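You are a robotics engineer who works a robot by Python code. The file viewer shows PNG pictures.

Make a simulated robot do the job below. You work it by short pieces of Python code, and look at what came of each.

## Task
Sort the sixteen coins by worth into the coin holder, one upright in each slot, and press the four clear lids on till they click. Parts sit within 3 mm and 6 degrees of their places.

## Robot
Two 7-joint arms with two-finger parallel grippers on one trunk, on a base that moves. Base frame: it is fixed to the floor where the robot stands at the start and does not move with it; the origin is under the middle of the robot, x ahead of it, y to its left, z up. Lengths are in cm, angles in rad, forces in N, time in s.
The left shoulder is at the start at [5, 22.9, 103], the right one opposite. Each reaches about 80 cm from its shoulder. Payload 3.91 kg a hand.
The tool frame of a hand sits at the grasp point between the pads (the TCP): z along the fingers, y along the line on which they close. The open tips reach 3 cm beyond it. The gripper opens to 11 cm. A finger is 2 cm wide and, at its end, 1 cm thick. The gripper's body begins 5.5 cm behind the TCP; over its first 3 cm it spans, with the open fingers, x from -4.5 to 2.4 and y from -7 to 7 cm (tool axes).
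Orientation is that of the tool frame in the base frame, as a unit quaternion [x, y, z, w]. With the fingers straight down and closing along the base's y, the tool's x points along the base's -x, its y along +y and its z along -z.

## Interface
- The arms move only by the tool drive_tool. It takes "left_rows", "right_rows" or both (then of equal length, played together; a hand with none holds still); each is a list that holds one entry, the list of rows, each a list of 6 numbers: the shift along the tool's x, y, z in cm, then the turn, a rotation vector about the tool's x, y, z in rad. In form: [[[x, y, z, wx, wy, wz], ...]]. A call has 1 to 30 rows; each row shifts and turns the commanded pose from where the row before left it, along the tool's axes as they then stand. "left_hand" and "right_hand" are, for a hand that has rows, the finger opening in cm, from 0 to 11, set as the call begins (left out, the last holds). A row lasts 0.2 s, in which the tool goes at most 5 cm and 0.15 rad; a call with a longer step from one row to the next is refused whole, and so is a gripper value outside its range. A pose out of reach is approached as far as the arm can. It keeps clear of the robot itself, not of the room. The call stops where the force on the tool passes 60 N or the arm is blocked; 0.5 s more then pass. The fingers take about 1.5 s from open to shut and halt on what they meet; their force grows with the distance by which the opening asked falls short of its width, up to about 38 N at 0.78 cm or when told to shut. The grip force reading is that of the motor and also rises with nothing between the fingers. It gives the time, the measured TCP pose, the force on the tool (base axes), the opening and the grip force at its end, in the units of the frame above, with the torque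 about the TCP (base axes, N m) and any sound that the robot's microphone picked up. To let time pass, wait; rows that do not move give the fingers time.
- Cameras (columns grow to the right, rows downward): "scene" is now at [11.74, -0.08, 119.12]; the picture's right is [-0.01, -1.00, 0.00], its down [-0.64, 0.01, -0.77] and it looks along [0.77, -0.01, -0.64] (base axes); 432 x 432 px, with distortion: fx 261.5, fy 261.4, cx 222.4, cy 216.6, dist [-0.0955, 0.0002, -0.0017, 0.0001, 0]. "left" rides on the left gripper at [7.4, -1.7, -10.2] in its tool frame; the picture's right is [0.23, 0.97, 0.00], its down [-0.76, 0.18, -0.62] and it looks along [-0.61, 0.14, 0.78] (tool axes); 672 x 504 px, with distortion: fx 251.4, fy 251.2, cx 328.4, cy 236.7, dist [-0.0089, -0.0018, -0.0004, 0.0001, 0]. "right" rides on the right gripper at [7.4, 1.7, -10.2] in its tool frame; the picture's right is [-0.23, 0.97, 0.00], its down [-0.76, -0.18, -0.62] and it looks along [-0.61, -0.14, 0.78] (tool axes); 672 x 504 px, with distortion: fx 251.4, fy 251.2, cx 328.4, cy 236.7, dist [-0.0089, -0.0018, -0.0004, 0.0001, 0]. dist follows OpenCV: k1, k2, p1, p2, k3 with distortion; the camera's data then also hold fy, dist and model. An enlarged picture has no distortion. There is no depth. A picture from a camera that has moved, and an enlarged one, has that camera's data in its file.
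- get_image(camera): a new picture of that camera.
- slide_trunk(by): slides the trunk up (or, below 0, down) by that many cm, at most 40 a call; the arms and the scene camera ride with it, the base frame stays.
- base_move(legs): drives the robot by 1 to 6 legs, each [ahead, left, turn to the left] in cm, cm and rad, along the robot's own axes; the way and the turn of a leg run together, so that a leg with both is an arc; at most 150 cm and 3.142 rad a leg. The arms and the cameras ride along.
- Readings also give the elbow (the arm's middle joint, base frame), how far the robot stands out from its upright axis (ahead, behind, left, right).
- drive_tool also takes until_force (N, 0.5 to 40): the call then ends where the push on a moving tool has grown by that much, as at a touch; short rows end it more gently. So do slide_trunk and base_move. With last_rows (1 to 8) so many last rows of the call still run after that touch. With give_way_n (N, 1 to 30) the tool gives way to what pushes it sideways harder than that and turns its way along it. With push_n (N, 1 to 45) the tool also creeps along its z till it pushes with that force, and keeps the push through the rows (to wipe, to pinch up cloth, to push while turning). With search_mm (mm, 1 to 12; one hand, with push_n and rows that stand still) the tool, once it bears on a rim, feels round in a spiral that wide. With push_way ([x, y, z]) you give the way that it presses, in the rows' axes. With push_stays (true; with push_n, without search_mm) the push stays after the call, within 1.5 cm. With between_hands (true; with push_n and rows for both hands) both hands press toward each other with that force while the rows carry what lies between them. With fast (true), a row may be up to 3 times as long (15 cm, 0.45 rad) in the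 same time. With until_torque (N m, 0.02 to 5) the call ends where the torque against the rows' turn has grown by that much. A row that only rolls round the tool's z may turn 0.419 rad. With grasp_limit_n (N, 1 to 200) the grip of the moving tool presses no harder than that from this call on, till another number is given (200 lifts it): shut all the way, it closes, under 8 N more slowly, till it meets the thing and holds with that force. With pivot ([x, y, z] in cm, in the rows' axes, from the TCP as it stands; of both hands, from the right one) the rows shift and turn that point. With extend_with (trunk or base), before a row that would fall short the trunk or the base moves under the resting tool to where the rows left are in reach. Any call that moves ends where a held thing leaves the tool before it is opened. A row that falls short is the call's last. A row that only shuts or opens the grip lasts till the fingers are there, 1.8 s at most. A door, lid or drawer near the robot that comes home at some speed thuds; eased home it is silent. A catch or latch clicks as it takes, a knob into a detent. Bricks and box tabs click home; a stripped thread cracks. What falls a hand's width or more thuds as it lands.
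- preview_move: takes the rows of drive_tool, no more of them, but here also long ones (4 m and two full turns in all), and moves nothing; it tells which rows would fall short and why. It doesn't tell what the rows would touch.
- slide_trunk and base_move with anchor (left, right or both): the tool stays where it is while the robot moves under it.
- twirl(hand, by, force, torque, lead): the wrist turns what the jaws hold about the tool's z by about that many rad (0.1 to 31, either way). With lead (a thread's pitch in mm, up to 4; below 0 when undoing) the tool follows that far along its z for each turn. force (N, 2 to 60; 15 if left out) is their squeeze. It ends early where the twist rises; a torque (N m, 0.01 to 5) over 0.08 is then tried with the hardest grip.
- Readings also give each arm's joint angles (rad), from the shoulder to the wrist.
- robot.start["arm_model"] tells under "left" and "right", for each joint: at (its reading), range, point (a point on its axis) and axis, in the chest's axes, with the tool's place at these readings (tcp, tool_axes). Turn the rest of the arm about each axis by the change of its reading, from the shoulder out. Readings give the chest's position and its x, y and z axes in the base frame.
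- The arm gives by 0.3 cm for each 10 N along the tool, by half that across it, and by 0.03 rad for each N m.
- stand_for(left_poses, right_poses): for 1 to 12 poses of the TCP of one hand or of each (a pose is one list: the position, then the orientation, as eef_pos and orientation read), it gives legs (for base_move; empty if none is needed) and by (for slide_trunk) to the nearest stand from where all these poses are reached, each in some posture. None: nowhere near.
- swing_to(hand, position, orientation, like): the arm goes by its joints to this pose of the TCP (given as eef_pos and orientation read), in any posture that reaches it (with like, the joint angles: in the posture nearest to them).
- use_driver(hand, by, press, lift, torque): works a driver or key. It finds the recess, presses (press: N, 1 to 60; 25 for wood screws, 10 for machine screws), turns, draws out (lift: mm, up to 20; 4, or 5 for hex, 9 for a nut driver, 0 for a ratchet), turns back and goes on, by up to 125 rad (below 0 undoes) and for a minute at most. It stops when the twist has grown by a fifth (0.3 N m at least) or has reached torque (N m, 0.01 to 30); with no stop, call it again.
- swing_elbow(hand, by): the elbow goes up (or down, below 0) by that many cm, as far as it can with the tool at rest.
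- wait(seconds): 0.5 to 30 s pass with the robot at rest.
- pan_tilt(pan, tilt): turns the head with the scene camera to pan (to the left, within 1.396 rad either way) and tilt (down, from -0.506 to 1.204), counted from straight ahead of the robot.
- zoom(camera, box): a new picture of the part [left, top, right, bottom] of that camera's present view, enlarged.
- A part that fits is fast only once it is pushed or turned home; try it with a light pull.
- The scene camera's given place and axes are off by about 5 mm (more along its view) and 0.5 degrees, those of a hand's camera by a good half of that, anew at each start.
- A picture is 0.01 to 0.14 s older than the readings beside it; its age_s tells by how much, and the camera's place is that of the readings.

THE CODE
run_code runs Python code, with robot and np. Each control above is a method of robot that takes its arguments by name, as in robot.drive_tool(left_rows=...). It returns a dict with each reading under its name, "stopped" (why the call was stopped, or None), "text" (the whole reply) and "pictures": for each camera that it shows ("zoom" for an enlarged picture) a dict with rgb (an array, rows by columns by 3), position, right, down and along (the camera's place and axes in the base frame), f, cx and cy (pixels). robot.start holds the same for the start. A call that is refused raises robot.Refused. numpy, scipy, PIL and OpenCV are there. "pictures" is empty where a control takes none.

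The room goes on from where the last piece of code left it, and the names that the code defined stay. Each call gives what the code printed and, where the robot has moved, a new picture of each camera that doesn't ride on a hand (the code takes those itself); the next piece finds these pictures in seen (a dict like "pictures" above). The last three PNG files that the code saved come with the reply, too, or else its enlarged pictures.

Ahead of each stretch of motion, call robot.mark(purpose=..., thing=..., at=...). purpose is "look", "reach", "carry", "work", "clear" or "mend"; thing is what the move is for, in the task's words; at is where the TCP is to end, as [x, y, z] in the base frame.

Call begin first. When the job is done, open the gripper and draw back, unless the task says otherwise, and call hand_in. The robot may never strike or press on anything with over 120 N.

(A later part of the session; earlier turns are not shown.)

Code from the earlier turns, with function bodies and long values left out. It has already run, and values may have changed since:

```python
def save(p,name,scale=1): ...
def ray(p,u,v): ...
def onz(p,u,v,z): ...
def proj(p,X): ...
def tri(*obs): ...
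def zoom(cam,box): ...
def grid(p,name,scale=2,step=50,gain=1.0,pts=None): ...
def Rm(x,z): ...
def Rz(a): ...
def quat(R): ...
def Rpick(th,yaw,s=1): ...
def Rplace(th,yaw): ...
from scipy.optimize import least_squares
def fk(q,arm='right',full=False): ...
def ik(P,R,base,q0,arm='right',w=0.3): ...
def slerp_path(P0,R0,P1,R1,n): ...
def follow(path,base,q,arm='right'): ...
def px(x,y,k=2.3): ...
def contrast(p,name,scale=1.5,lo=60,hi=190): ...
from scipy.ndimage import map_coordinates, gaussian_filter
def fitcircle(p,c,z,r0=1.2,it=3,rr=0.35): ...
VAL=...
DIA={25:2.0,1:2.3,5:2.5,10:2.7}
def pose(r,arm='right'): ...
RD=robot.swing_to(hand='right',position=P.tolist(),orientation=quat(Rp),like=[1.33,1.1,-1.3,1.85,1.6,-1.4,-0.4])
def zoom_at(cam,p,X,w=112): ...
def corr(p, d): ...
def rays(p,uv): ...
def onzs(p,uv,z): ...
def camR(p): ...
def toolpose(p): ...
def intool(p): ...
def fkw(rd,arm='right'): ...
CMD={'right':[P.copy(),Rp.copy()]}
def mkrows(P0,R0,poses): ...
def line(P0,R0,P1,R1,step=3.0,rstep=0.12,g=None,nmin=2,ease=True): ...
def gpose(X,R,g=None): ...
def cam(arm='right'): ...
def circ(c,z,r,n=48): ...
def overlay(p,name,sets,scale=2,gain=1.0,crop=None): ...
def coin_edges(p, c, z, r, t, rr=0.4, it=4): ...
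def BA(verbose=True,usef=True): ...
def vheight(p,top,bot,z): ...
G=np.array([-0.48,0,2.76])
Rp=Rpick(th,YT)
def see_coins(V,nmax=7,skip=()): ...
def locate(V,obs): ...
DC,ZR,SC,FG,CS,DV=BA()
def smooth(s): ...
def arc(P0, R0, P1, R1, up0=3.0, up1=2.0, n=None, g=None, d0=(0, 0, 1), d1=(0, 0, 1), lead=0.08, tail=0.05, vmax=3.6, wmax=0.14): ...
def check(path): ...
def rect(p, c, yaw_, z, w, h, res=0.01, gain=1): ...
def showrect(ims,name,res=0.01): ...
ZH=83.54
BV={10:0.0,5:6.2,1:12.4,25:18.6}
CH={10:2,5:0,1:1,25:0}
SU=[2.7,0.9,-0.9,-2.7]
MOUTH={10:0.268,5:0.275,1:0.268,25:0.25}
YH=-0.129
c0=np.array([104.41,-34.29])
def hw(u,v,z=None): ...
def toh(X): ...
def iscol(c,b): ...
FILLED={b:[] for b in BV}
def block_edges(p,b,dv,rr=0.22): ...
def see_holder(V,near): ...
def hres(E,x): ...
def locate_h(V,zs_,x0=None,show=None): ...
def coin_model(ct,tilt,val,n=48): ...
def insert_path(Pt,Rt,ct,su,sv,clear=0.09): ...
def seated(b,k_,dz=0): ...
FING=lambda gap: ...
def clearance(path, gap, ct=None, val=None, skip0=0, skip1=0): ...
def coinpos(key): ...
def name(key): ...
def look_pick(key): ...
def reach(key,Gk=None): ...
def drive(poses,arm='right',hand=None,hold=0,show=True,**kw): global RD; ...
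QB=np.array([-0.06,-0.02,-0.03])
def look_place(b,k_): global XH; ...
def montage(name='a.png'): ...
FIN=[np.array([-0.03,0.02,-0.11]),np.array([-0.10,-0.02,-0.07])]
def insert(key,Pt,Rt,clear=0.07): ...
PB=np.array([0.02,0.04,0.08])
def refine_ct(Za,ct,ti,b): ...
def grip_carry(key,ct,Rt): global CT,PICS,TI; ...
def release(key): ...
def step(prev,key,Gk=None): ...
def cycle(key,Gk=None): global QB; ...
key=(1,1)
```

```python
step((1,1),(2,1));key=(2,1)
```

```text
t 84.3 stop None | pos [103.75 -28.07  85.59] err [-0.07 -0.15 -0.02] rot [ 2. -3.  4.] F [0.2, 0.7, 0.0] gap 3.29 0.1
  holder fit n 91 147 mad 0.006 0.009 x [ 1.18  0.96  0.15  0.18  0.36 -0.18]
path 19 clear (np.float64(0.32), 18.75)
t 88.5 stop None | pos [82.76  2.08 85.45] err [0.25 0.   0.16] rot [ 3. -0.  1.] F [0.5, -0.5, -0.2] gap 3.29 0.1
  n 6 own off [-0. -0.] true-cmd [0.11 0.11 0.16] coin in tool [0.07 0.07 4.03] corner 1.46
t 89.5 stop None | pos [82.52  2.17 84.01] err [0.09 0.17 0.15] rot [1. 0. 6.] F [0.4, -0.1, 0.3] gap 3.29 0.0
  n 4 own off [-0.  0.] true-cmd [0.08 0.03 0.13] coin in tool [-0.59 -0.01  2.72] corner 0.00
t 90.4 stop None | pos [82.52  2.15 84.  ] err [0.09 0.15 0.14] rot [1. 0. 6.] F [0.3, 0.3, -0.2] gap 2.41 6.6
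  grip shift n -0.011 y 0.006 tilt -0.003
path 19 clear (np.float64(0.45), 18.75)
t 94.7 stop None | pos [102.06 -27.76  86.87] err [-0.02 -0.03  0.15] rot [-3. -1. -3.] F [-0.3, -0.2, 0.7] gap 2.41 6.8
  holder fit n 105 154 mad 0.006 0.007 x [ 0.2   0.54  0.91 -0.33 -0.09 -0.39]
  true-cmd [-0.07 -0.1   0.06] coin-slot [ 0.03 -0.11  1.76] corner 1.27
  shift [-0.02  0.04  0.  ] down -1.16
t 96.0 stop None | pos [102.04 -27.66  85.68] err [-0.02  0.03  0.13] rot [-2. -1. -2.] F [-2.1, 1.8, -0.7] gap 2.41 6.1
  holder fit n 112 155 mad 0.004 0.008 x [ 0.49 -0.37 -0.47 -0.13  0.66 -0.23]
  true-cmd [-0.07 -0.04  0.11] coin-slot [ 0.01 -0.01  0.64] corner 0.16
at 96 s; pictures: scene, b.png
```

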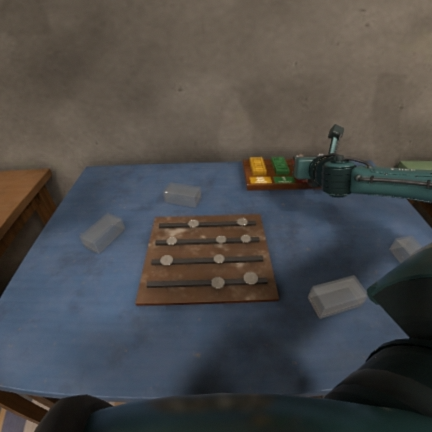

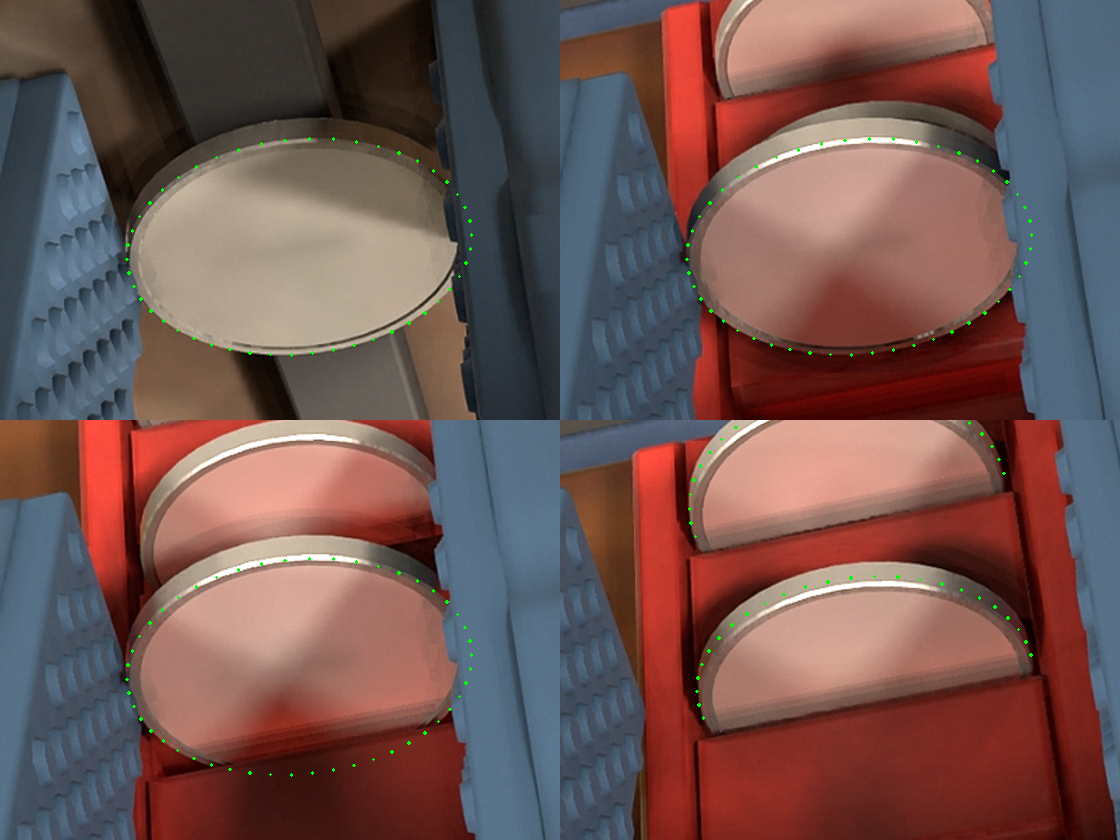

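```python
tgt=gpose(coinpos((0,3))-PB,Rp)
path=arc(*CMD['right'],*tgt,up0=4.0,up1=3.0,d0=(-0.25,0.03,1),lead=0.12,tail=0.08)
pv=robot.preview_move(right_rows=[mkrows(*CMD['right'],path)])['text'];print(pv)
assert 'every row is in reach' in pv
step((2,1),(0,3));key=(0,3)
```

```text
every row is in reach
t 96.5 stop None | pos [102.05 -27.65  85.67] err [-0.01  0.04  0.12] rot [-2. -1. -2.] F [-0.3, 0.1, 0.2] gap 3.32 0.2
  holder fit n 108 164 mad 0.004 0.009 x [ 0.57 -0.34 -0.35 -0.04  0.48 -0.55]
path 19 clear (np.float64(0.32), 18.75)
t 100.8 stop None | pos [71.67 -6.82 85.23] err [-0.07 -0.11 -0.06] rot [ 1.  2. -1.] F [0.7, 0.2, 0.2] gap 3.32 0.1
  n 2 own off [-0. -0.] true-cmd [-0.    0.02 -0.01] coin in tool [-0.08 -0.03  3.9 ] corner 1.28
t 101.7 stop None | pos [71.79 -6.7  84.19] err [ 0.02 -0.    0.16] rot [ 3. -0.  1.] F [-0.6, -0.6, -0.9] gap 3.32 0.1
  n 1 own off [-0. -0.] true-cmd [-0.02  0.05  0.16] coin in tool [-0.41 -0.02  2.87] corner 0.20
Traceback (most recent call last):
  File "code44", line 6, in <module>
    step((2,1),(0,3));key=(0,3)
    ~~~~^^^^^^^^^^^^^
  File "code41", line 4, in step
    cycle(key,Gk);PICS.append(im);montage('b.png')
    ~~~~~^^^^^^^^
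  File "code41", line 8, in cycle
    assert cor<0.17 and -0.72<ct[0]<-0.25 and ct[2]<2.84 and abs(ct[1])<0.25,(ct,cor)
           ^^^^^^^^^^^^^^^^^^^^^^^^^^^^^^^^^^^^^^^^^^^^^^^^^^^^^^^^^^^^^^^^^
AssertionError: (array([-0.41, -0.02,  2.87]), np.float64(0.20460789689258263))
at 102 s; pictures: scene, b.png
```

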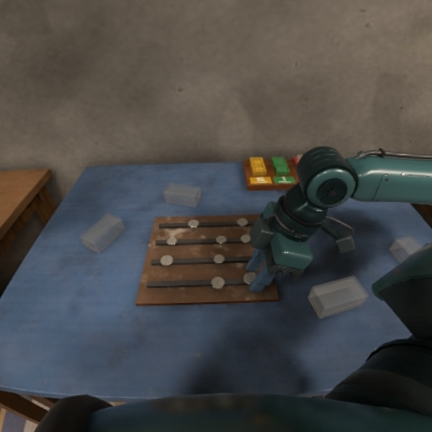

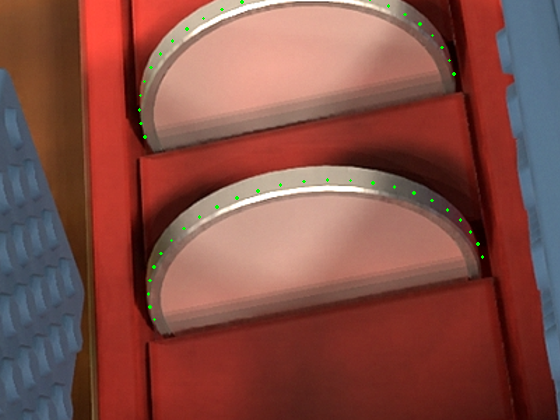

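```python
def reach(key,Gk=None):
    Gk=G if Gk is None else Gk
    gap=DIA[VAL[key]]+0.8
    tgt=gpose(coinpos(key)+[0,0,1.3]-PB,Rp,Gk)
    path=arc(*CMD['right'],*tgt,up0=4.0,up1=3.0,d0=(-0.25,0.03,1),lead=0.12,tail=0.08)
    cl=clearance(path,gap,skip0=1);print('path',len(path),'clear',cl);assert cl[0]>0.15
    robot.mark(purpose='reach',thing=name(key),at=(tgt[0]-[0,0,1.3]).tolist())
    drive(path,hand=gap);assert RD['stopped'] is None
    V,Pt,Rt,ct,cor,own=look_pick(key);assert own and abs(ct[1])<0.35
    P0,R0=CMD['right'];e=Pt-P0;pred=0.45*e+0.55*np.array([0,0.07,0.15])
    d=coinpos(key)-(P0+pred+Rt@Gk);d[2]=-(cor+pred[2]-e[2]-0.04)
    drive([(P0+np.r_[d[:2]*a,d[2]*b],R0) for a,b in((0.8,0.3),(1,0.7),(1,1))]);assert RD['stopped'] is None
    return look_pick(key)
def finish(key,V,Pt,Rt,ct,cor,own):
    global QB
    if cor>0.15 or ct[2]>2.83:
        P0,R0=CMD['right'];drive([(P0-[0,0,cor-0.02],R0)]);V,Pt,Rt,ct,cor,own=look_pick(key)
    assert cor<0.17 and -0.72<ct[0]<-0.25 and ct[2]<2.84 and abs(ct[1])<0.25,(ct,cor)
    QB=np.mean(FIN[-4:],0)
    Pt,Rt=grip_carry(key,ct,Rt)
    Pt,Rt=insert(key,Pt,Rt)
def cycle(key,Gk=None): finish(key,*reach(key,Gk))
key=(0,3);print(RD['right_joint angles'])
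finish(key,*look_pick(key));montage('b.png')
```

```text
[1.169, 1.445, -1.199, 2.477, 1.546, -1.241, -0.077]
  n 1 own off [-0. -0.] true-cmd [-0.02  0.05  0.16] coin in tool [-0.41 -0.02  2.87] corner 0.20
t 102.4 stop None | pos [72.03 -6.59 84.01] err [0.26 0.11 0.16] rot [1. 1. 1.] F [-0.2, -0.1, 0.1] gap 3.32 0.1
  n 1 own off [-0. -0.] true-cmd [0.06 0.02 0.24] coin in tool [-0.47  0.07  2.78] corner 0.10
t 103.3 stop None | pos [72.04 -6.59 84.02] err [0.27 0.11 0.17] rot [ 3. -0.  1.] F [1.1, 0.0, -0.8] gap 2.43 6.6
  grip shift n 0.066 y -0.012 tilt -0.009
path 19 clear (np.float64(0.42), 18.75)
t 107.6 stop None | pos [100.02 -27.46  86.7 ] err [-0.09  0.02  0.1 ] rot [-1. -4. -3.] F [-0.3, 0.3, -0.4] gap 2.42 6.8
  holder fit n 114 162 mad 0.006 0.008 x [ 0.67  0.36 -0.67 -1.52  0.4   0.17]
  true-cmd [-0.24  0.01  0.03] coin-slot [-0.16 -0.01  1.71] corner 1.13
  shift [ 0.03 -0.    0.  ] down -1.06
t 108.9 stop None | pos [100.27 -27.36  85.61] err [0.12 0.12 0.08] rot [ 0. -3.  2.] F [0.2, -0.6, 0.3] gap 2.42 6.0
  holder fit n 114 162 mad 0.005 0.008 x [ 0.78  0.14  0.24 -0.49  0.9  -0.5 ]
  true-cmd [-0.09  0.07  0.13] coin-slot [0.01 0.08 0.74] corner 0.17
at 109 s; pictures: scene, b.png
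```

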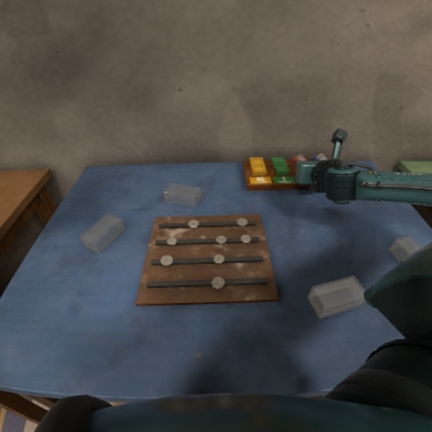

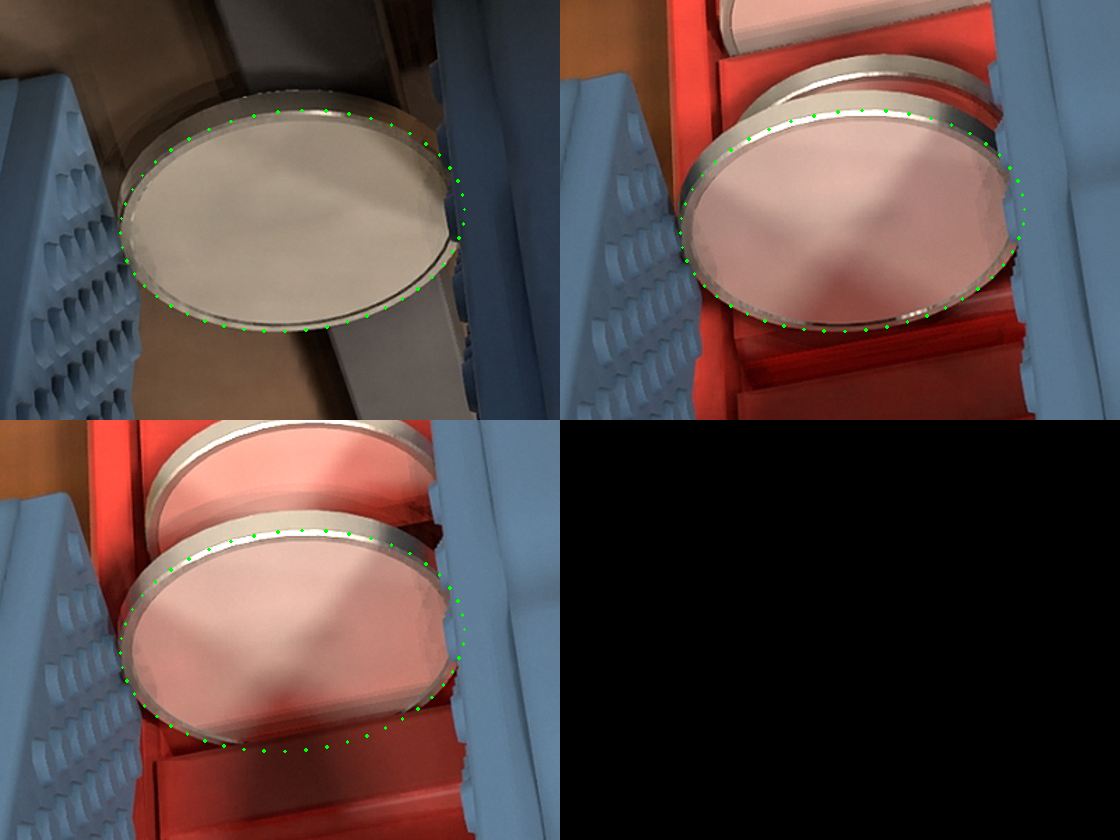

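```python
G1=np.array([-0.52,0,2.76])
insert.__defaults__=(0.04,)
step((0,3),(1,0),G1);key=(1,0)
```

```text
t 109.5 stop None | pos [100.27 -27.37  85.61] err [0.12 0.11 0.08] rot [ 0. -3.  2.] F [0.6, 0.6, 0.1] gap 3.31 0.1
  holder fit n 111 171 mad 0.005 0.007 x [ 0.81  0.3   0.74 -0.58  0.74 -0.34]
path 19 clear (np.float64(0.3), 18.75)
t 113.7 stop None | pos [78.26  7.81 85.43] err [0.08 0.12 0.17] rot [ 4. -1. -2.] F [0.0, 0.5, 0.4] gap 3.18 0.1
  n 3 own off [-0. -0.] true-cmd [-0.05  0.17  0.22] coin in tool [ 0.1  -0.07  4.07] corner 1.49
t 114.6 stop None | pos [78.27  7.81 83.95] err [0.06 0.2  0.09] rot [ 4. -2. -0.] F [0.2, 0.1, -0.4] gap 3.18 0.1
  n 3 own off [ 0. -0.] true-cmd [-0.03  0.15  0.2 ] coin in tool [-0.49 -0.01  2.76] corner 0.06
t 115.8 stop None | pos [78.26  7.82 83.96] err [0.05 0.21 0.1 ] rot [ 4. -2. -0.] F [-0.6, 0.2, 0.1] gap 2.2 9.1
  grip shift n -0.042 y 0.005 tilt -0.004
path 19 clear (np.float64(0.38), 18.75)
t 120.1 stop None | pos [106.5  -21.84  86.59] err [0.09 0.19 0.13] rot [-5. -6. -1.] F [0.2, -0.5, -0.5] gap 2.2 9.0
  holder fit n 56 93 mad 0.008 0.006 x [ 0.33  1.05 -0.47 -0.3  -0.4   0.87]
  true-cmd [-0.08 -0.01  0.08] coin-slot [ 0.02 -0.01  1.61] corner 1.05
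  shift [-0.02  0.01  0.  ] down -1.00
t 121.3 stop None | pos [106.35 -21.92  85.59] err [-0.04  0.1   0.13] rot [-3. -6.  0.] F [0.6, 0.2, 0.2] gap 2.2 9.2
  holder fit n 58 94 mad 0.007 0.006 x [ 0.36  0.88 -0.4  -0.22  0.04  0.24]
  true-cmd [-0.08  0.04  0.21] coin-slot [-0.01  0.05  0.73] corner 0.17
at 121 s; pictures: scene, b.png
```

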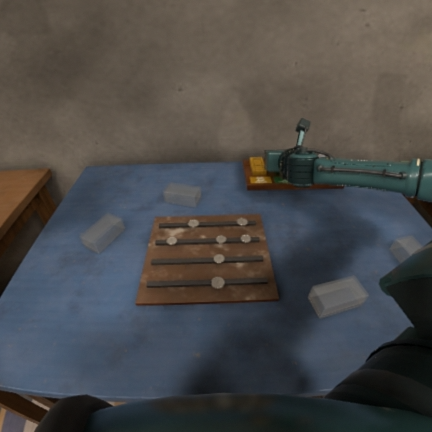

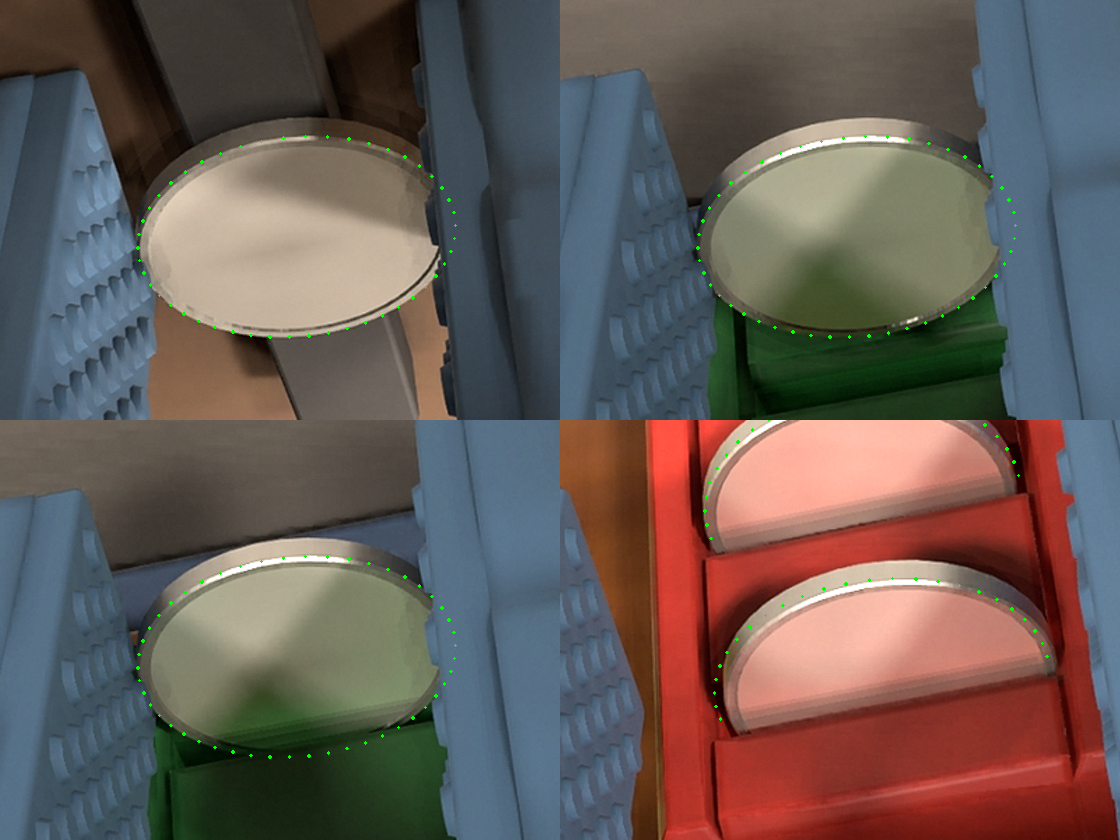

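```python
step((1,0),(3,1),G1);key=(3,1)
```

```text
t 121.9 stop None | pos [106.35 -21.91  85.58] err [-0.04  0.11  0.12] rot [-3. -6.  0.] F [0.1, -0.3, 0.2] gap 3.11 0.1
  holder fit n 52 107 mad 0.006 0.006 x [ 0.39  1.12 -0.1  -0.22  0.28  0.28]
path 19 clear (np.float64(0.3), 18.75)
t 126.0 stop None | pos [87.48  2.01 85.42] err [-0.03  0.06  0.16] rot [-2. -5.  2.] F [-0.1, -1.1, -0.3] gap 3.11 0.1
  n 4 own off [-0.01 -0.  ] true-cmd [-0.    0.11  0.31] coin in tool [ 0.06 -0.01  4.17] corner 1.57
t 126.9 stop None | pos [87.43  1.94 84.  ] err [-0.09  0.04  0.18] rot [-2. -5.  3.] F [0.5, -0.1, -0.8] gap 3.11 0.0
  n 3 own off [-0.01 -0.  ] true-cmd [-0.05  0.05  0.22] coin in tool [-0.56 -0.04  2.77] corner 0.04
t 128.1 stop None | pos [87.46  1.93 84.  ] err [-0.06  0.03  0.18] rot [-3. -0.  1.] F [0.8, -0.2, 0.1] gap 2.21 9.1
  grip shift n -0.013 y -0.084 tilt 0.002
path 19 clear (np.float64(0.35), 18.75)
t 132.3 stop None | pos [104.59 -21.82  86.82] err [-0.02  0.09  0.31] rot [-4. -1.  2.] F [0.2, -0.4, 0.6] gap 2.21 9.2
  holder fit n 54 115 mad 0.008 0.008 x [-0.05 -1.02  0.19  0.12  0.19  0.15]
  true-cmd [-0.11  0.03  0.19] coin-slot [-0.01  0.    1.69] corner 1.20
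  shift [-0.01  0.    0.  ] down -1.09
t 134.2 stop None | pos [104.55 -21.94  85.58] err [-0.05 -0.04  0.16] rot [-1. -1.  1.] F [0.7, 0.2, 0.6] gap 2.21 9.0
  holder fit n 57 125 mad 0.006 0.008 x [-0.05  0.29  0.24  0.26 -0.45  0.83]
  true-cmd [-0.11 -0.03  0.12] coin-slot [-0.01 -0.05  0.52] corner 0.03
at 134 s; pictures: scene, b.png
```

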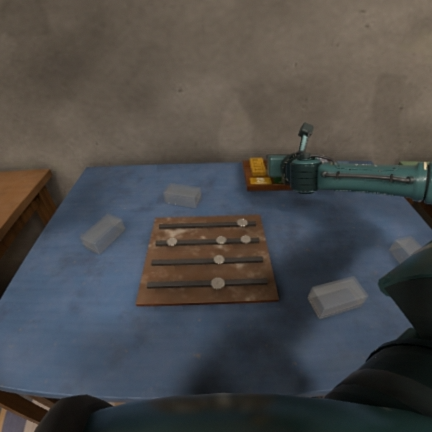

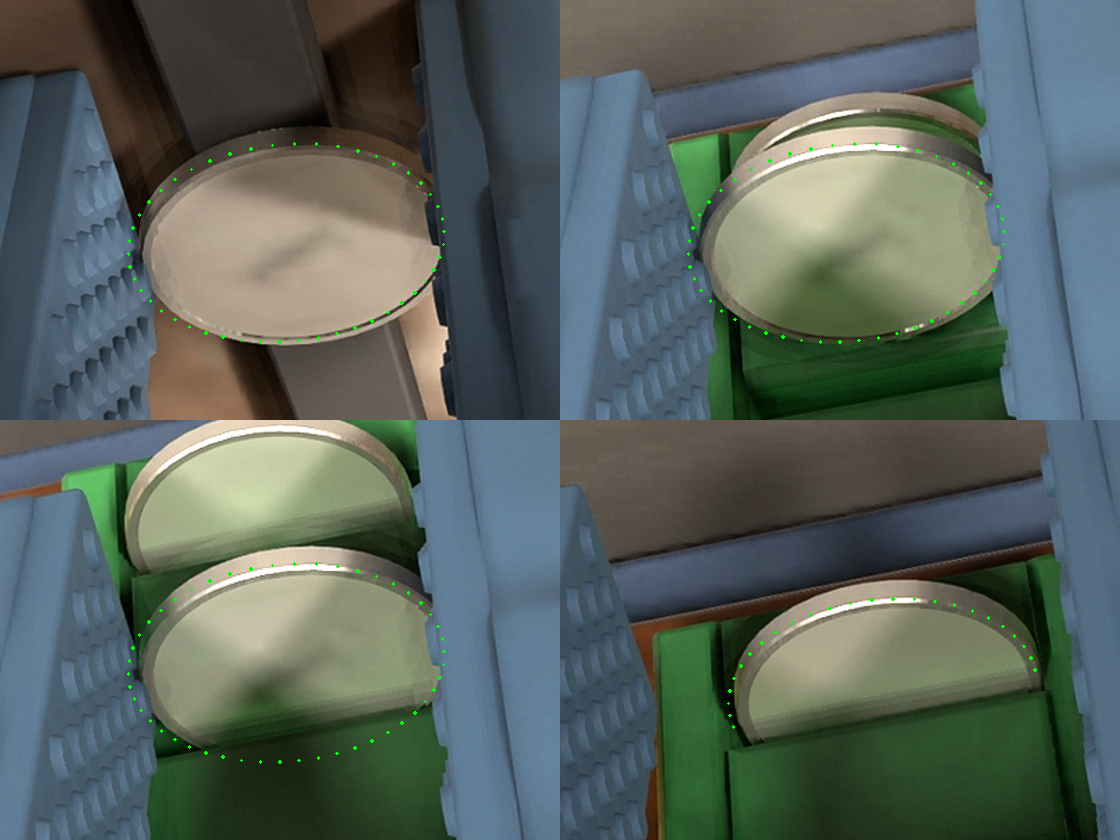

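```python
def refine_ct(Za,ct,ti,b):
    p=corr(intool(Za),DC);g=gaussian_filter(np.asarray(Za['rgb']).astype(float)[...,2],0.8)
    nt=np.array([np.sin(ti),0,np.cos(ti)]);n=72;ct=np.array([ct[0],0.006,ct[2]])
    a=np.linspace(0,2*np.pi,n,endpoint=False);sel=np.abs(np.sin(a))<0.8
    top=coin_model(ct,ti,b,n)[0];uv=proj(p,top);c=uv.mean(0)
    tg=np.roll(uv,-1,0)-np.roll(uv,1,0);nm=np.c_[tg[:,1],-tg[:,0]];nm/=np.linalg.norm(nm,axis=1)[:,None];nm*=np.sign(((uv-c)*nm).sum(1))[:,None]
    ts=np.linspace(-11,11,89);pts=[]
    for i in np.where(sel)[0]:
        q=uv[i]+ts[:,None]*nm[i];d=-np.gradient(map_coordinates(g,[q[:,1],q[:,0]],order=1));pts.append(q[np.argmax(d)])
    pts=np.array(pts);w=np.where(np.cos(a[sel])>0,1,0.5)
    def f(x):
        u2=proj(p,coin_model(ct+x[0]*nt,ti+x[1],b,n)[0])[sel];r_=((u2-pts)*nm[sel]).sum(1)
        return np.r_[w*np.sign(r_)*np.sqrt(np.log1p((r_/0.8)**2)),x[1]/0.005]
    s=min((least_squares(f,[s0,0],x_scale=[.01,.01]) for s0 in(-0.06,-0.02,0.02,0.06)),key=lambda s:s.cost)
    print('  grip shift n %.3f tilt %.3f'%tuple(s.x))
    return ct+s.x[0]*nt,ti+s.x[1]
step((3,1),(0,2),G1);key=(0,2)
```

```text
t 134.8 stop None | pos [104.66 -21.83  85.66] err [0.06 0.07 0.24] rot [-1.  1.  1.] F [0.5, 0.0, -0.7] gap 3.08 0.0
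  holder fit n 53 148 mad 0.008 0.008 x [ 0.34  0.83  1.13  0.23 -0.2   1.08]
path 19 clear (np.float64(0.3), 18.75)
t 139.0 stop None | pos [71.64 -0.93 85.49] err [-0.12  0.04  0.23] rot [-2. -1. -0.] F [0.5, -0.6, 0.0] gap 3.08 0.2
  n 4 own off [-0.   -0.01] true-cmd [-0.15  0.07  0.22] coin in tool [-0.03 -0.17  4.11] corner 1.50
t 140.0 stop None | pos [71.88 -0.86 84.08] err [0.03 0.14 0.23] rot [-2. -2.  1.] F [0.6, -1.2, -0.6] gap 3.08 0.1
  n 3 own off [ 0. -0.] true-cmd [-0.06  0.07  0.24] coin in tool [-0.51  0.01  2.79] corner 0.09
t 140.9 stop None | pos [71.89 -0.87 84.07] err [0.04 0.13 0.22] rot [-2. -2.  1.] F [0.2, -0.4, 0.1] gap 2.24 6.5
  grip shift n -0.035 tilt -0.002
path 19 clear (np.float64(0.32), 18.75)
t 145.3 stop None | pos [102.82 -21.61  86.82] err [ 0.01 -0.04  0.39] rot [-2.  3.  0.] F [-0.1, -0.1, 0.4] gap 2.24 6.7
  holder fit n 61 135 mad 0.006 0.006 x [ 0.24 -0.14  0.26  0.17  0.67  0.42]
  true-cmd [-0.14 -0.06  0.25] coin-slot [-0.05 -0.08  1.71] corner 1.18
  shift [0.01 0.03 0.  ] down -1.05
t 146.8 stop None | pos [102.83 -21.39  85.61] err [0.01 0.16 0.23] rot [-1.  3. -2.] F [0.1, -0.1, 0.1] gap 2.24 7.0
  holder fit n 65 138 mad 0.005 0.006 x [-0.02  0.67 -0.24  0.01  0.58  0.28]
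  true-cmd [-0.13 -0.02  0.18] coin-slot [-0.04 -0.01  0.58] corner 0.05
at 147 s; pictures: scene, b.png
```

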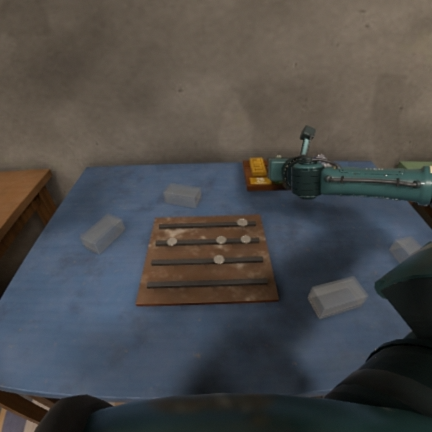

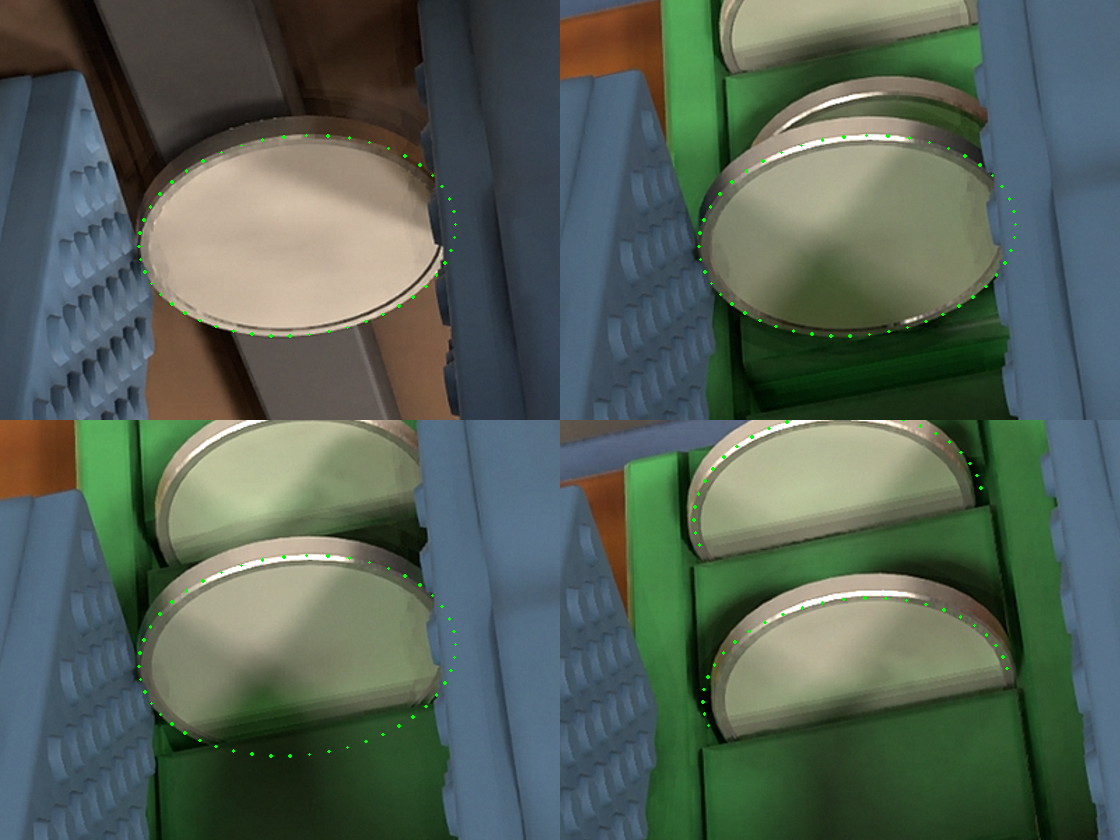

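```python
PF=[np.array([-0.03,0.15,0.2]),np.array([-0.05,0.05,0.22]),np.array([-0.06,0.07,0.24])]
def reach(key,Gk=None):
    Gk=G if Gk is None else Gk
    gap=DIA[VAL[key]]+0.8;PB=np.mean(PF[-3:],0)
    tgt=gpose(coinpos(key)+[0,0,1.3]-PB,Rp,Gk)
    path=arc(*CMD['right'],*tgt,up0=4.0,up1=3.0,d0=(-0.25,0.03,1),lead=0.12,tail=0.08)
    cl=clearance([(P+[0,0,PB[2]],R) for P,R in path],gap,skip0=1);print('path',len(path),'clear',cl);assert cl[0]>0.2
    robot.mark(purpose='reach',thing=name(key),at=(tgt[0]-[0,0,1.3]).tolist())
    drive(path,hand=gap);assert RD['stopped'] is None
    V,Pt,Rt,ct,cor,own=look_pick(key);assert own and abs(ct[1])<0.35
    P0,R0=CMD['right'];e=Pt-P0;pred=0.45*e+0.55*PB
    d=coinpos(key)-(P0+pred+Rt@Gk);d[2]=-(cor+pred[2]-e[2]-0.03)
    drive([(P0+np.r_[d[:2]*a,d[2]*b],R0) for a,b in((0.8,0.3),(1,0.7),(1,1))]);assert RD['stopped'] is None
    out=look_pick(key);PF.append(out[1]-CMD['right'][0])
    return out
_clear=clearance
def clearance(path,gap,ct=None,val=None,skip0=0,skip1=0):
    if ct is not None: path=[(P+[0,0,QB[2]],R) for P,R in path]
    return _clear(path,gap,ct,val,skip0,skip1)
step((0,2),(3,3),G1);key=(3,3)
```

```text
t 147.4 stop None | pos [102.82 -21.38  85.58] err [0.   0.17 0.2 ] rot [-5. -6. -1.] F [0.6, 0.9, 0.7] gap 3.1 0.2
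  holder fit n 64 155 mad 0.005 0.008 x [1.07 0.21 1.32 0.13 0.63 0.41]
path 19 clear (np.float64(0.38), 18.75)
t 151.7 stop None | pos [86.33 -8.47 85.26] err [0.01 0.02 0.14] rot [ 1. -1. -0.] F [0.2, -0.6, 0.4] gap 3.1 0.0
  n 4 own off [ 0. -0.] true-cmd [-0.08 -0.04  0.17] coin in tool [-0.21 -0.01  3.98] corner 1.30
t 152.6 stop None | pos [86.28 -8.41 84.05] err [-0.04  0.03  0.22] rot [ 2. -3.  1.] F [-0.4, 0.1, -0.4] gap 3.1 0.0
  n 3 own off [-0.01 -0.  ] true-cmd [-0.04  0.09  0.28] coin in tool [-0.44  0.01  2.8 ] corner 0.11
t 153.6 stop None | pos [86.27 -8.41 84.06] err [-0.05  0.03  0.23] rot [ 2. -3.  1.] F [0.5, 0.8, 1.3] gap 2.2 9.2
  grip shift n -0.066 tilt -0.003
path 19 clear (np.float64(0.46), 18.75)
t 157.8 stop None | pos [101.08 -21.24  86.68] err [0.04 0.11 0.33] rot [ 3. -2. -1.] F [-0.6, -0.2, 0.0] gap 2.2 8.6
  holder fit n 65 138 mad 0.006 0.008 x [ 1.01  0.72 -0.15 -0.13  0.39  0.58]
  true-cmd [-0.07  0.05  0.26] coin-slot [0.03 0.03 1.7 ] corner 1.11
  shift [-0.02 -0.    0.  ] down -1.00
t 159.2 stop None | pos [101.08 -21.31  85.59] err [0.06 0.04 0.23] rot [ 2. -2. -4.] F [-0.2, 0.0, 0.6] gap 2.2 9.1
  holder fit n 62 143 mad 0.006 0.008 x [ 0.66 -0.12  0.49 -0.32  0.91  0.28]
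  true-cmd [-0.12 -0.08  0.16] coin-slot [-0.02 -0.11  0.6 ] corner 0.01
at 159 s; pictures: scene, b.png
```

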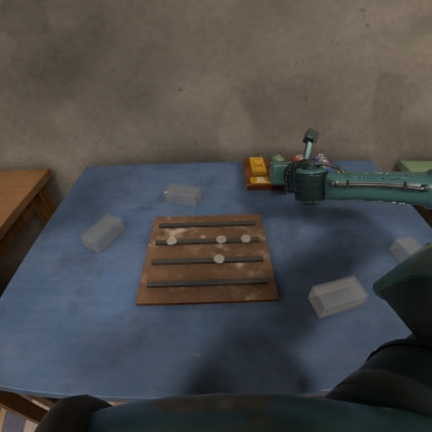

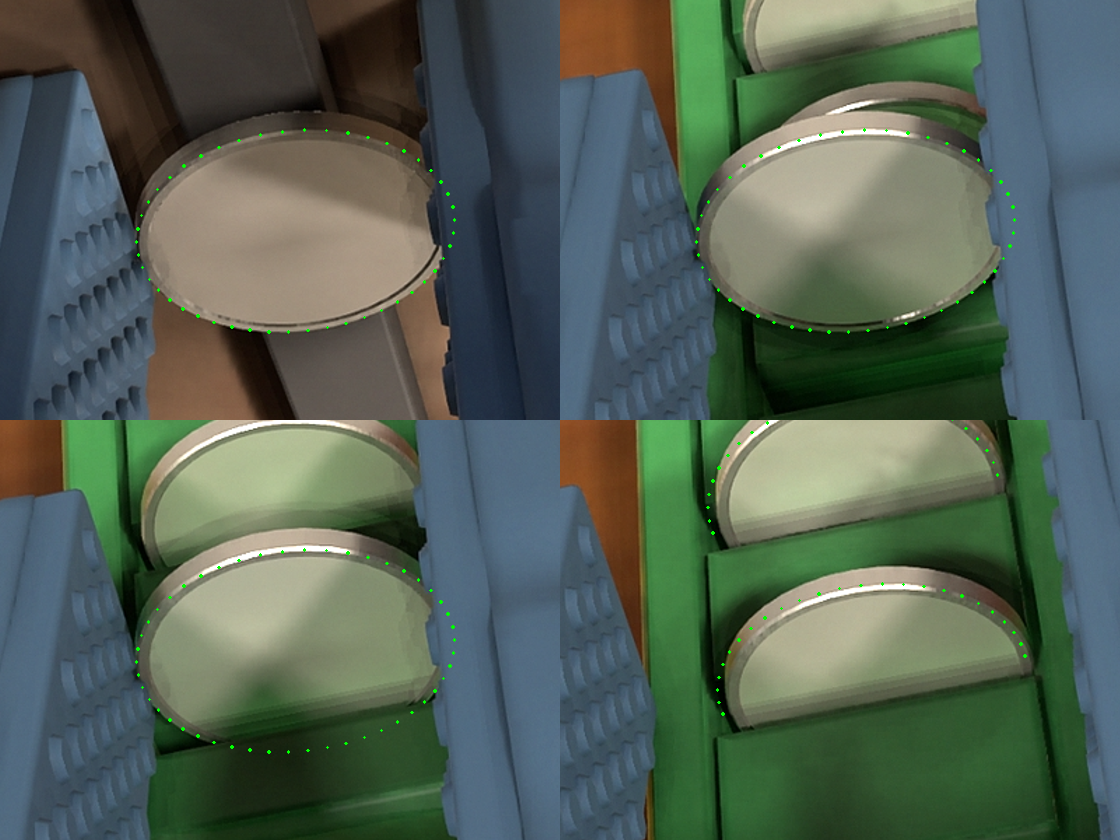

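```python
G2=np.array([-0.55,0,2.77])
step((3,3),(2,0),G2);key=(2,0)
```

```text
t 159.8 stop None | pos [101.06 -21.3   85.59] err [0.04 0.05 0.23] rot [ 2. -2. -4.] F [0.7, 0.1, -0.4] gap 3.1 0.1
  holder fit n 57 154 mad 0.006 0.007 x [ 0.59 -0.02  0.53 -0.18  0.96  0.02]
path 19 clear (np.float64(0.36), 18.75)
t 164.0 stop None | pos [83.03  6.47 85.12] err [-0.11 -0.11  0.04] rot [ 2.  2. -6.] F [0.5, 0.8, 0.0] gap 2.81 0.0
  n 1 own off [-0.   -0.01] true-cmd [-0.13 -0.04  0.08] coin in tool [-0.27 -0.06  3.87] corner 1.16
t 164.9 stop None | pos [83.1   6.81 83.96] err [-0.07  0.19  0.11] rot [ 1. -1. -5.] F [0.2, -0.3, 1.0] gap 2.81 0.1
  n 1 own off [-0. -0.] true-cmd [-0.05  0.1   0.13] coin in tool [-0.49  0.03  2.71] corner -0.00
t 165.9 stop None | pos [83.09  6.8  83.96] err [-0.08  0.18  0.11] rot [ 1. -1. -5.] F [-0.6, 0.3, -0.2] gap 1.89 9.1
  grip shift n -0.030 tilt -0.001
path 19 clear (np.float64(0.46), 18.75)
t 170.1 stop None | pos [107.27 -15.78  86.4 ] err [0.01 0.08 0.19] rot [ 1. -4. -2.] F [0.2, 0.0, 0.5] gap 1.93 8.8
  holder fit n 13 77 mad 0.006 0.006 x [ 0.21  0.08  0.67 -0.01 -0.23  0.47]
  true-cmd [-0.21 -0.01  0.12] coin-slot [-0.09 -0.01  1.41] corner 0.83
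  shift [0.02 0.   0.  ] down -0.82
t 171.4 stop None | pos [107.27 -15.91  85.48] err [-0.01 -0.05  0.09] rot [ 3. -4. -1.] F [0.4, -0.9, -0.6] gap 1.93 8.9
  holder fit n 13 76 mad 0.011 0.006 x [ 0.39  0.4   0.47  0.21 -0.06  1.19]
  true-cmd [-0.17 -0.09  0.11] coin-slot [-0.03 -0.07  0.58] corner 0.00
at 171 s; pictures: scene, b.png
```

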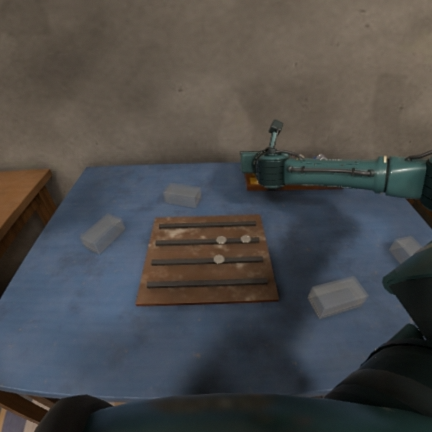

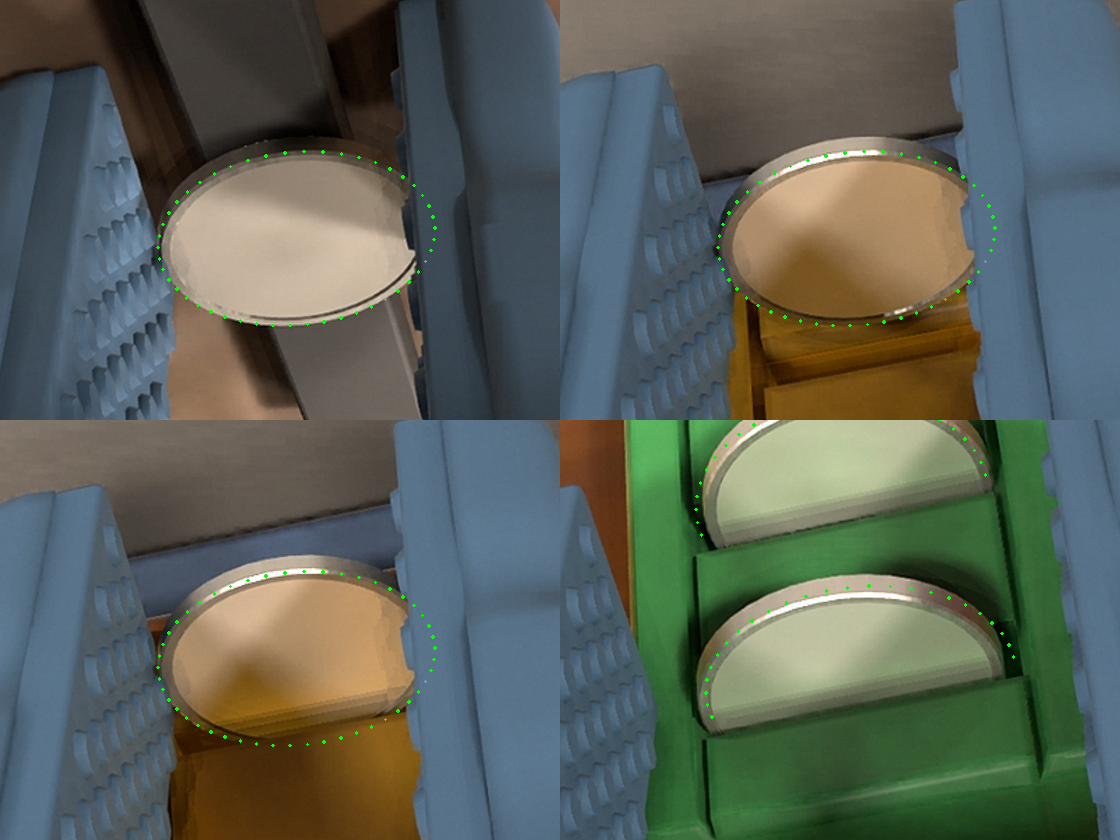

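```python
def iscol(c,b):
    r,g,bl=c
    return {10:bl>1.55*g and bl>1.9*r,5:r>2.2*g and r>2.2*bl,1:g>1.4*r and g>1.35*bl,25:r>2.6*bl and g>0.5*r and g>1.9*bl}[b]
def block_edges(p,b,dv,rr=0.22):
    pc=corr(p,DC+dv);im=gaussian_filter(np.asarray(p['rgb']).astype(float),(1,1,0));H,W=im.shape[:2]
    hwid=DIA[b]/2+0.05;S=[]
    for k_,su in enumerate(SU):
        for v in np.linspace(-hwid+0.2,hwid-0.2,12): S.append((su-MOUTH[b],v,0,1,k_ in FILLED[b]))
    if not FILLED[b]:
        for v in np.linspace(-hwid+0.15,hwid-0.15,8): S.append((3.665,v,0,1,False))
    for u0,u1 in ((3.05,3.55),(1.3,2.3),(-0.5,0.5),(-2.3,-1.3),(-3.6,-3.1)):
        for u in np.linspace(u0,u1,5):
            for s in (1,-1): S.append((u,s*hwid,1,s,False))
    out=[];ts=np.linspace(-rr,rr,89)
    for u,v,ax,s,full in S:
        d=np.zeros(2);d[ax]=s
        X=np.c_[c0+(np.array([u,v+BV[b]])+ts[:,None]*d)@Rz(YH)[:2,:2].T,np.full(len(ts),ZH)]
        if (X[0]-pc['position'])@pc['along']<1: continue
        uv=proj(pc,X)
        if uv.min()<1 or uv[:,0].max()>W-2 or uv[:,1].max()>H-2: continue
        col=np.array([map_coordinates(im[...,c],[uv[:,1],uv[:,0]],order=1) for c in range(3)]).T
        if full: g=col[:,CH[b]]-col.min(1)
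        else: g=col[:,CH[b]]-(0 if not(ax==0 and u>3.6) else col[:,1 if b in(10,5) else 0 if b==1 else 2]*0.5)
        dg=-np.gradient(np.log(np.maximum(g,0)+25));m=int(np.argmax(dg))
        if m<6 or m>len(ts)-8 or dg[m]<0.012*rr/0.22: continue
        if not iscol(col[max(m-12,0)],b): continue
        if not full and not(ax==0 and u>3.6) and not(iscol(col[min(m+8,88)],b) or col[min(m+8,88)].max()<35): continue
        out.append((uv[m],ax,(u,v+BV[b])[ax]))
    return out
im=release((2,0));im.save('a.png')
V=cam();x,(Pt,Rt),E=locate_h(V,see_holder(V,25),show='b.png');print(Pt-CMD['right'][0])
for e in E: r_=hres([e],x);print([(ax,round(v,2),float(round(np.median(r_[(e[2]==ax)&(e[3]==v)]),3))) for ax,v in sorted(set(zip(e[2].tolist(),e[3].tolist())))])
```

```text
t 172.0 stop None | pos [107.27 -15.9   85.48] err [-0.01 -0.04  0.09] rot [ 3. -4. -1.] F [0.6, -0.9, 0.2] gap 2.77 0.0
  holder fit n 103 97 mad 0.005 0.008 x [ 0.39  0.4   0.66  0.1  -0.01  1.54]
  holder fit n 105 97 mad 0.005 0.008 x [0.39 0.4  0.66 0.05 0.   1.51]
[-0.16 -0.09  0.09]
[(0, -2.98, 0.003), (0, -1.18, -0.002), (0, 0.62, -0.002), (0, 2.43, 0.009), (1, 4.9, -0.008), (1, 7.5, 0.008)]
[(0, -1.17, -0.006), (0, 0.63, -0.002), (0, 2.43, 0.005), (1, 11.2, -0.009), (1, 13.6, 0.005)]
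[(0, -1.15, -0.012), (0, 0.65, 0.01), (0, 2.45, -0.001), (1, 17.55, -0.017), (1, 19.65, 0.004)]
at 172 s; pictures: scene, a.png, b.png
```

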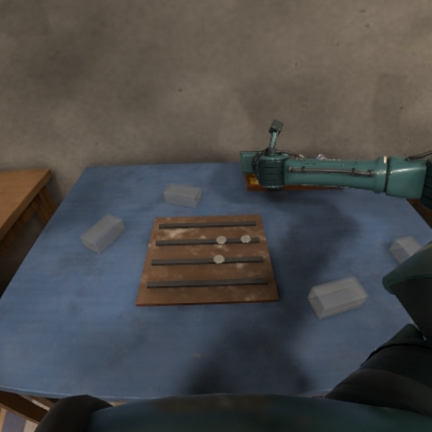

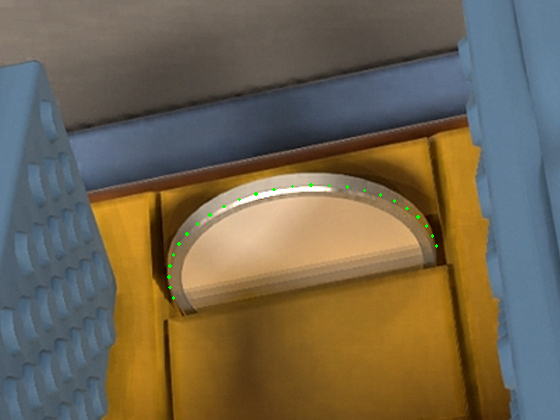

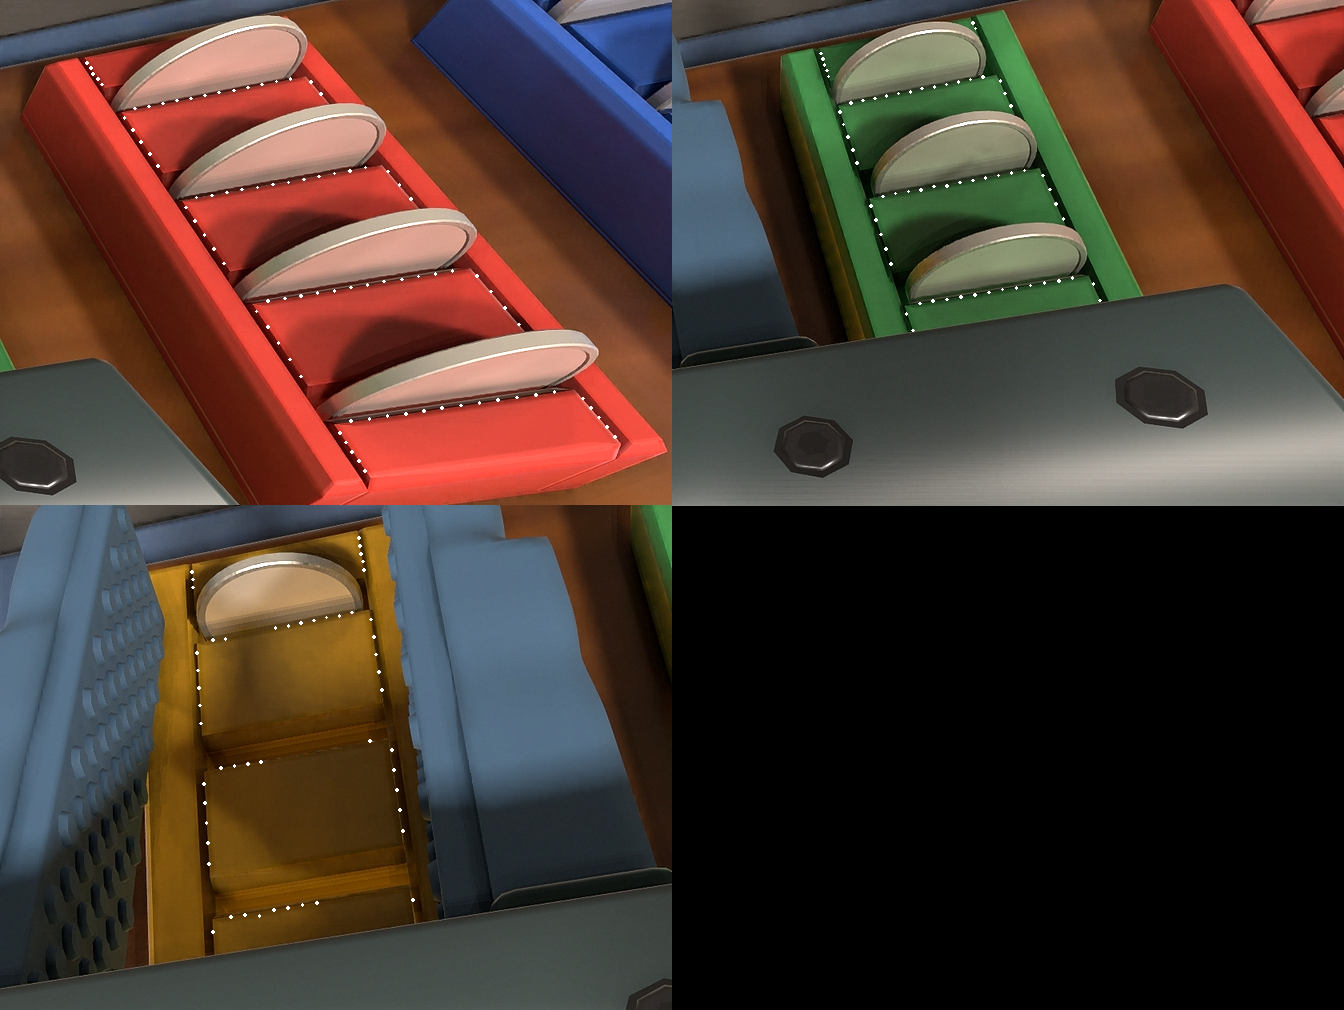

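```python
key=(1,2);cycle(key,G2);montage('b.png')
```

```text
path 19 clear (np.float64(0.36), 18.75)
t 176.3 stop None | pos [77.07 -1.99 85.18] err [0.02 0.06 0.07] rot [ 1. -1. -2.] F [0.0, -0.3, 0.3] gap 2.77 0.1
  n 3 own off [-0. -0.] true-cmd [0.03 0.05 0.15] coin in tool [-0.14  0.09  3.93] corner 1.26
t 177.4 stop None | pos [77.06 -2.08 84.01] err [ 0.05 -0.04  0.17] rot [ 1. -2.  1.] F [-0.1, -0.4, 0.0] gap 2.77 0.0
  n 3 own off [-0.   -0.01] true-cmd [0.08 0.03 0.24] coin in tool [-0.56  0.1   2.83] corner 0.09
t 178.2 stop None | pos [77.04 -2.05 83.89] err [ 0.03 -0.01  0.12] rot [ 1. -2.  1.] F [0.3, 0.0, 3.5] gap 2.77 0.0
  n 3 own off [ 0. -0.] true-cmd [-0.02  0.02  0.22] coin in tool [-0.61  0.    2.76] corner -0.00
t 179.2 stop None | pos [77.05 -2.06 83.89] err [ 0.04 -0.02  0.12] rot [ 3. -0.  1.] F [0.9, 0.3, 3.5] gap 1.9 10.2
  grip shift n 0.001 tilt -0.000
path 19 clear (np.float64(0.46), 18.75)
t 183.5 stop None | pos [105.54 -15.58  86.51] err [0.07 0.02 0.14] rot [ 1. -4. -2.] F [-0.3, -0.4, 0.0] gap 1.87 9.5
  holder fit n 99 88 mad 0.005 0.006 x [-0.28 -0.29  0.29 -0.16 -0.21  0.39]
  true-cmd [-0.09 -0.    0.08] coin-slot [0.05 0.05 1.4 ] corner 0.95
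  shift [-0.03 -0.    0.  ] down -0.95
t 184.9 stop None | pos [105.5  -15.67  85.66] err [ 0.06 -0.07  0.24] rot [ 4. -5. -3.] F [-0.4, 0.2, -0.3] gap 1.87 9.9
  holder fit n 114 91 mad 0.005 0.005 x [ 1.49 -0.49 -0.4  -0.07  0.65  0.68]
  true-cmd [-0.1  -0.13  0.12] coin-slot [ 0.02 -0.09  0.48] corner 0.04
at 185 s; pictures: scene, b.png
```

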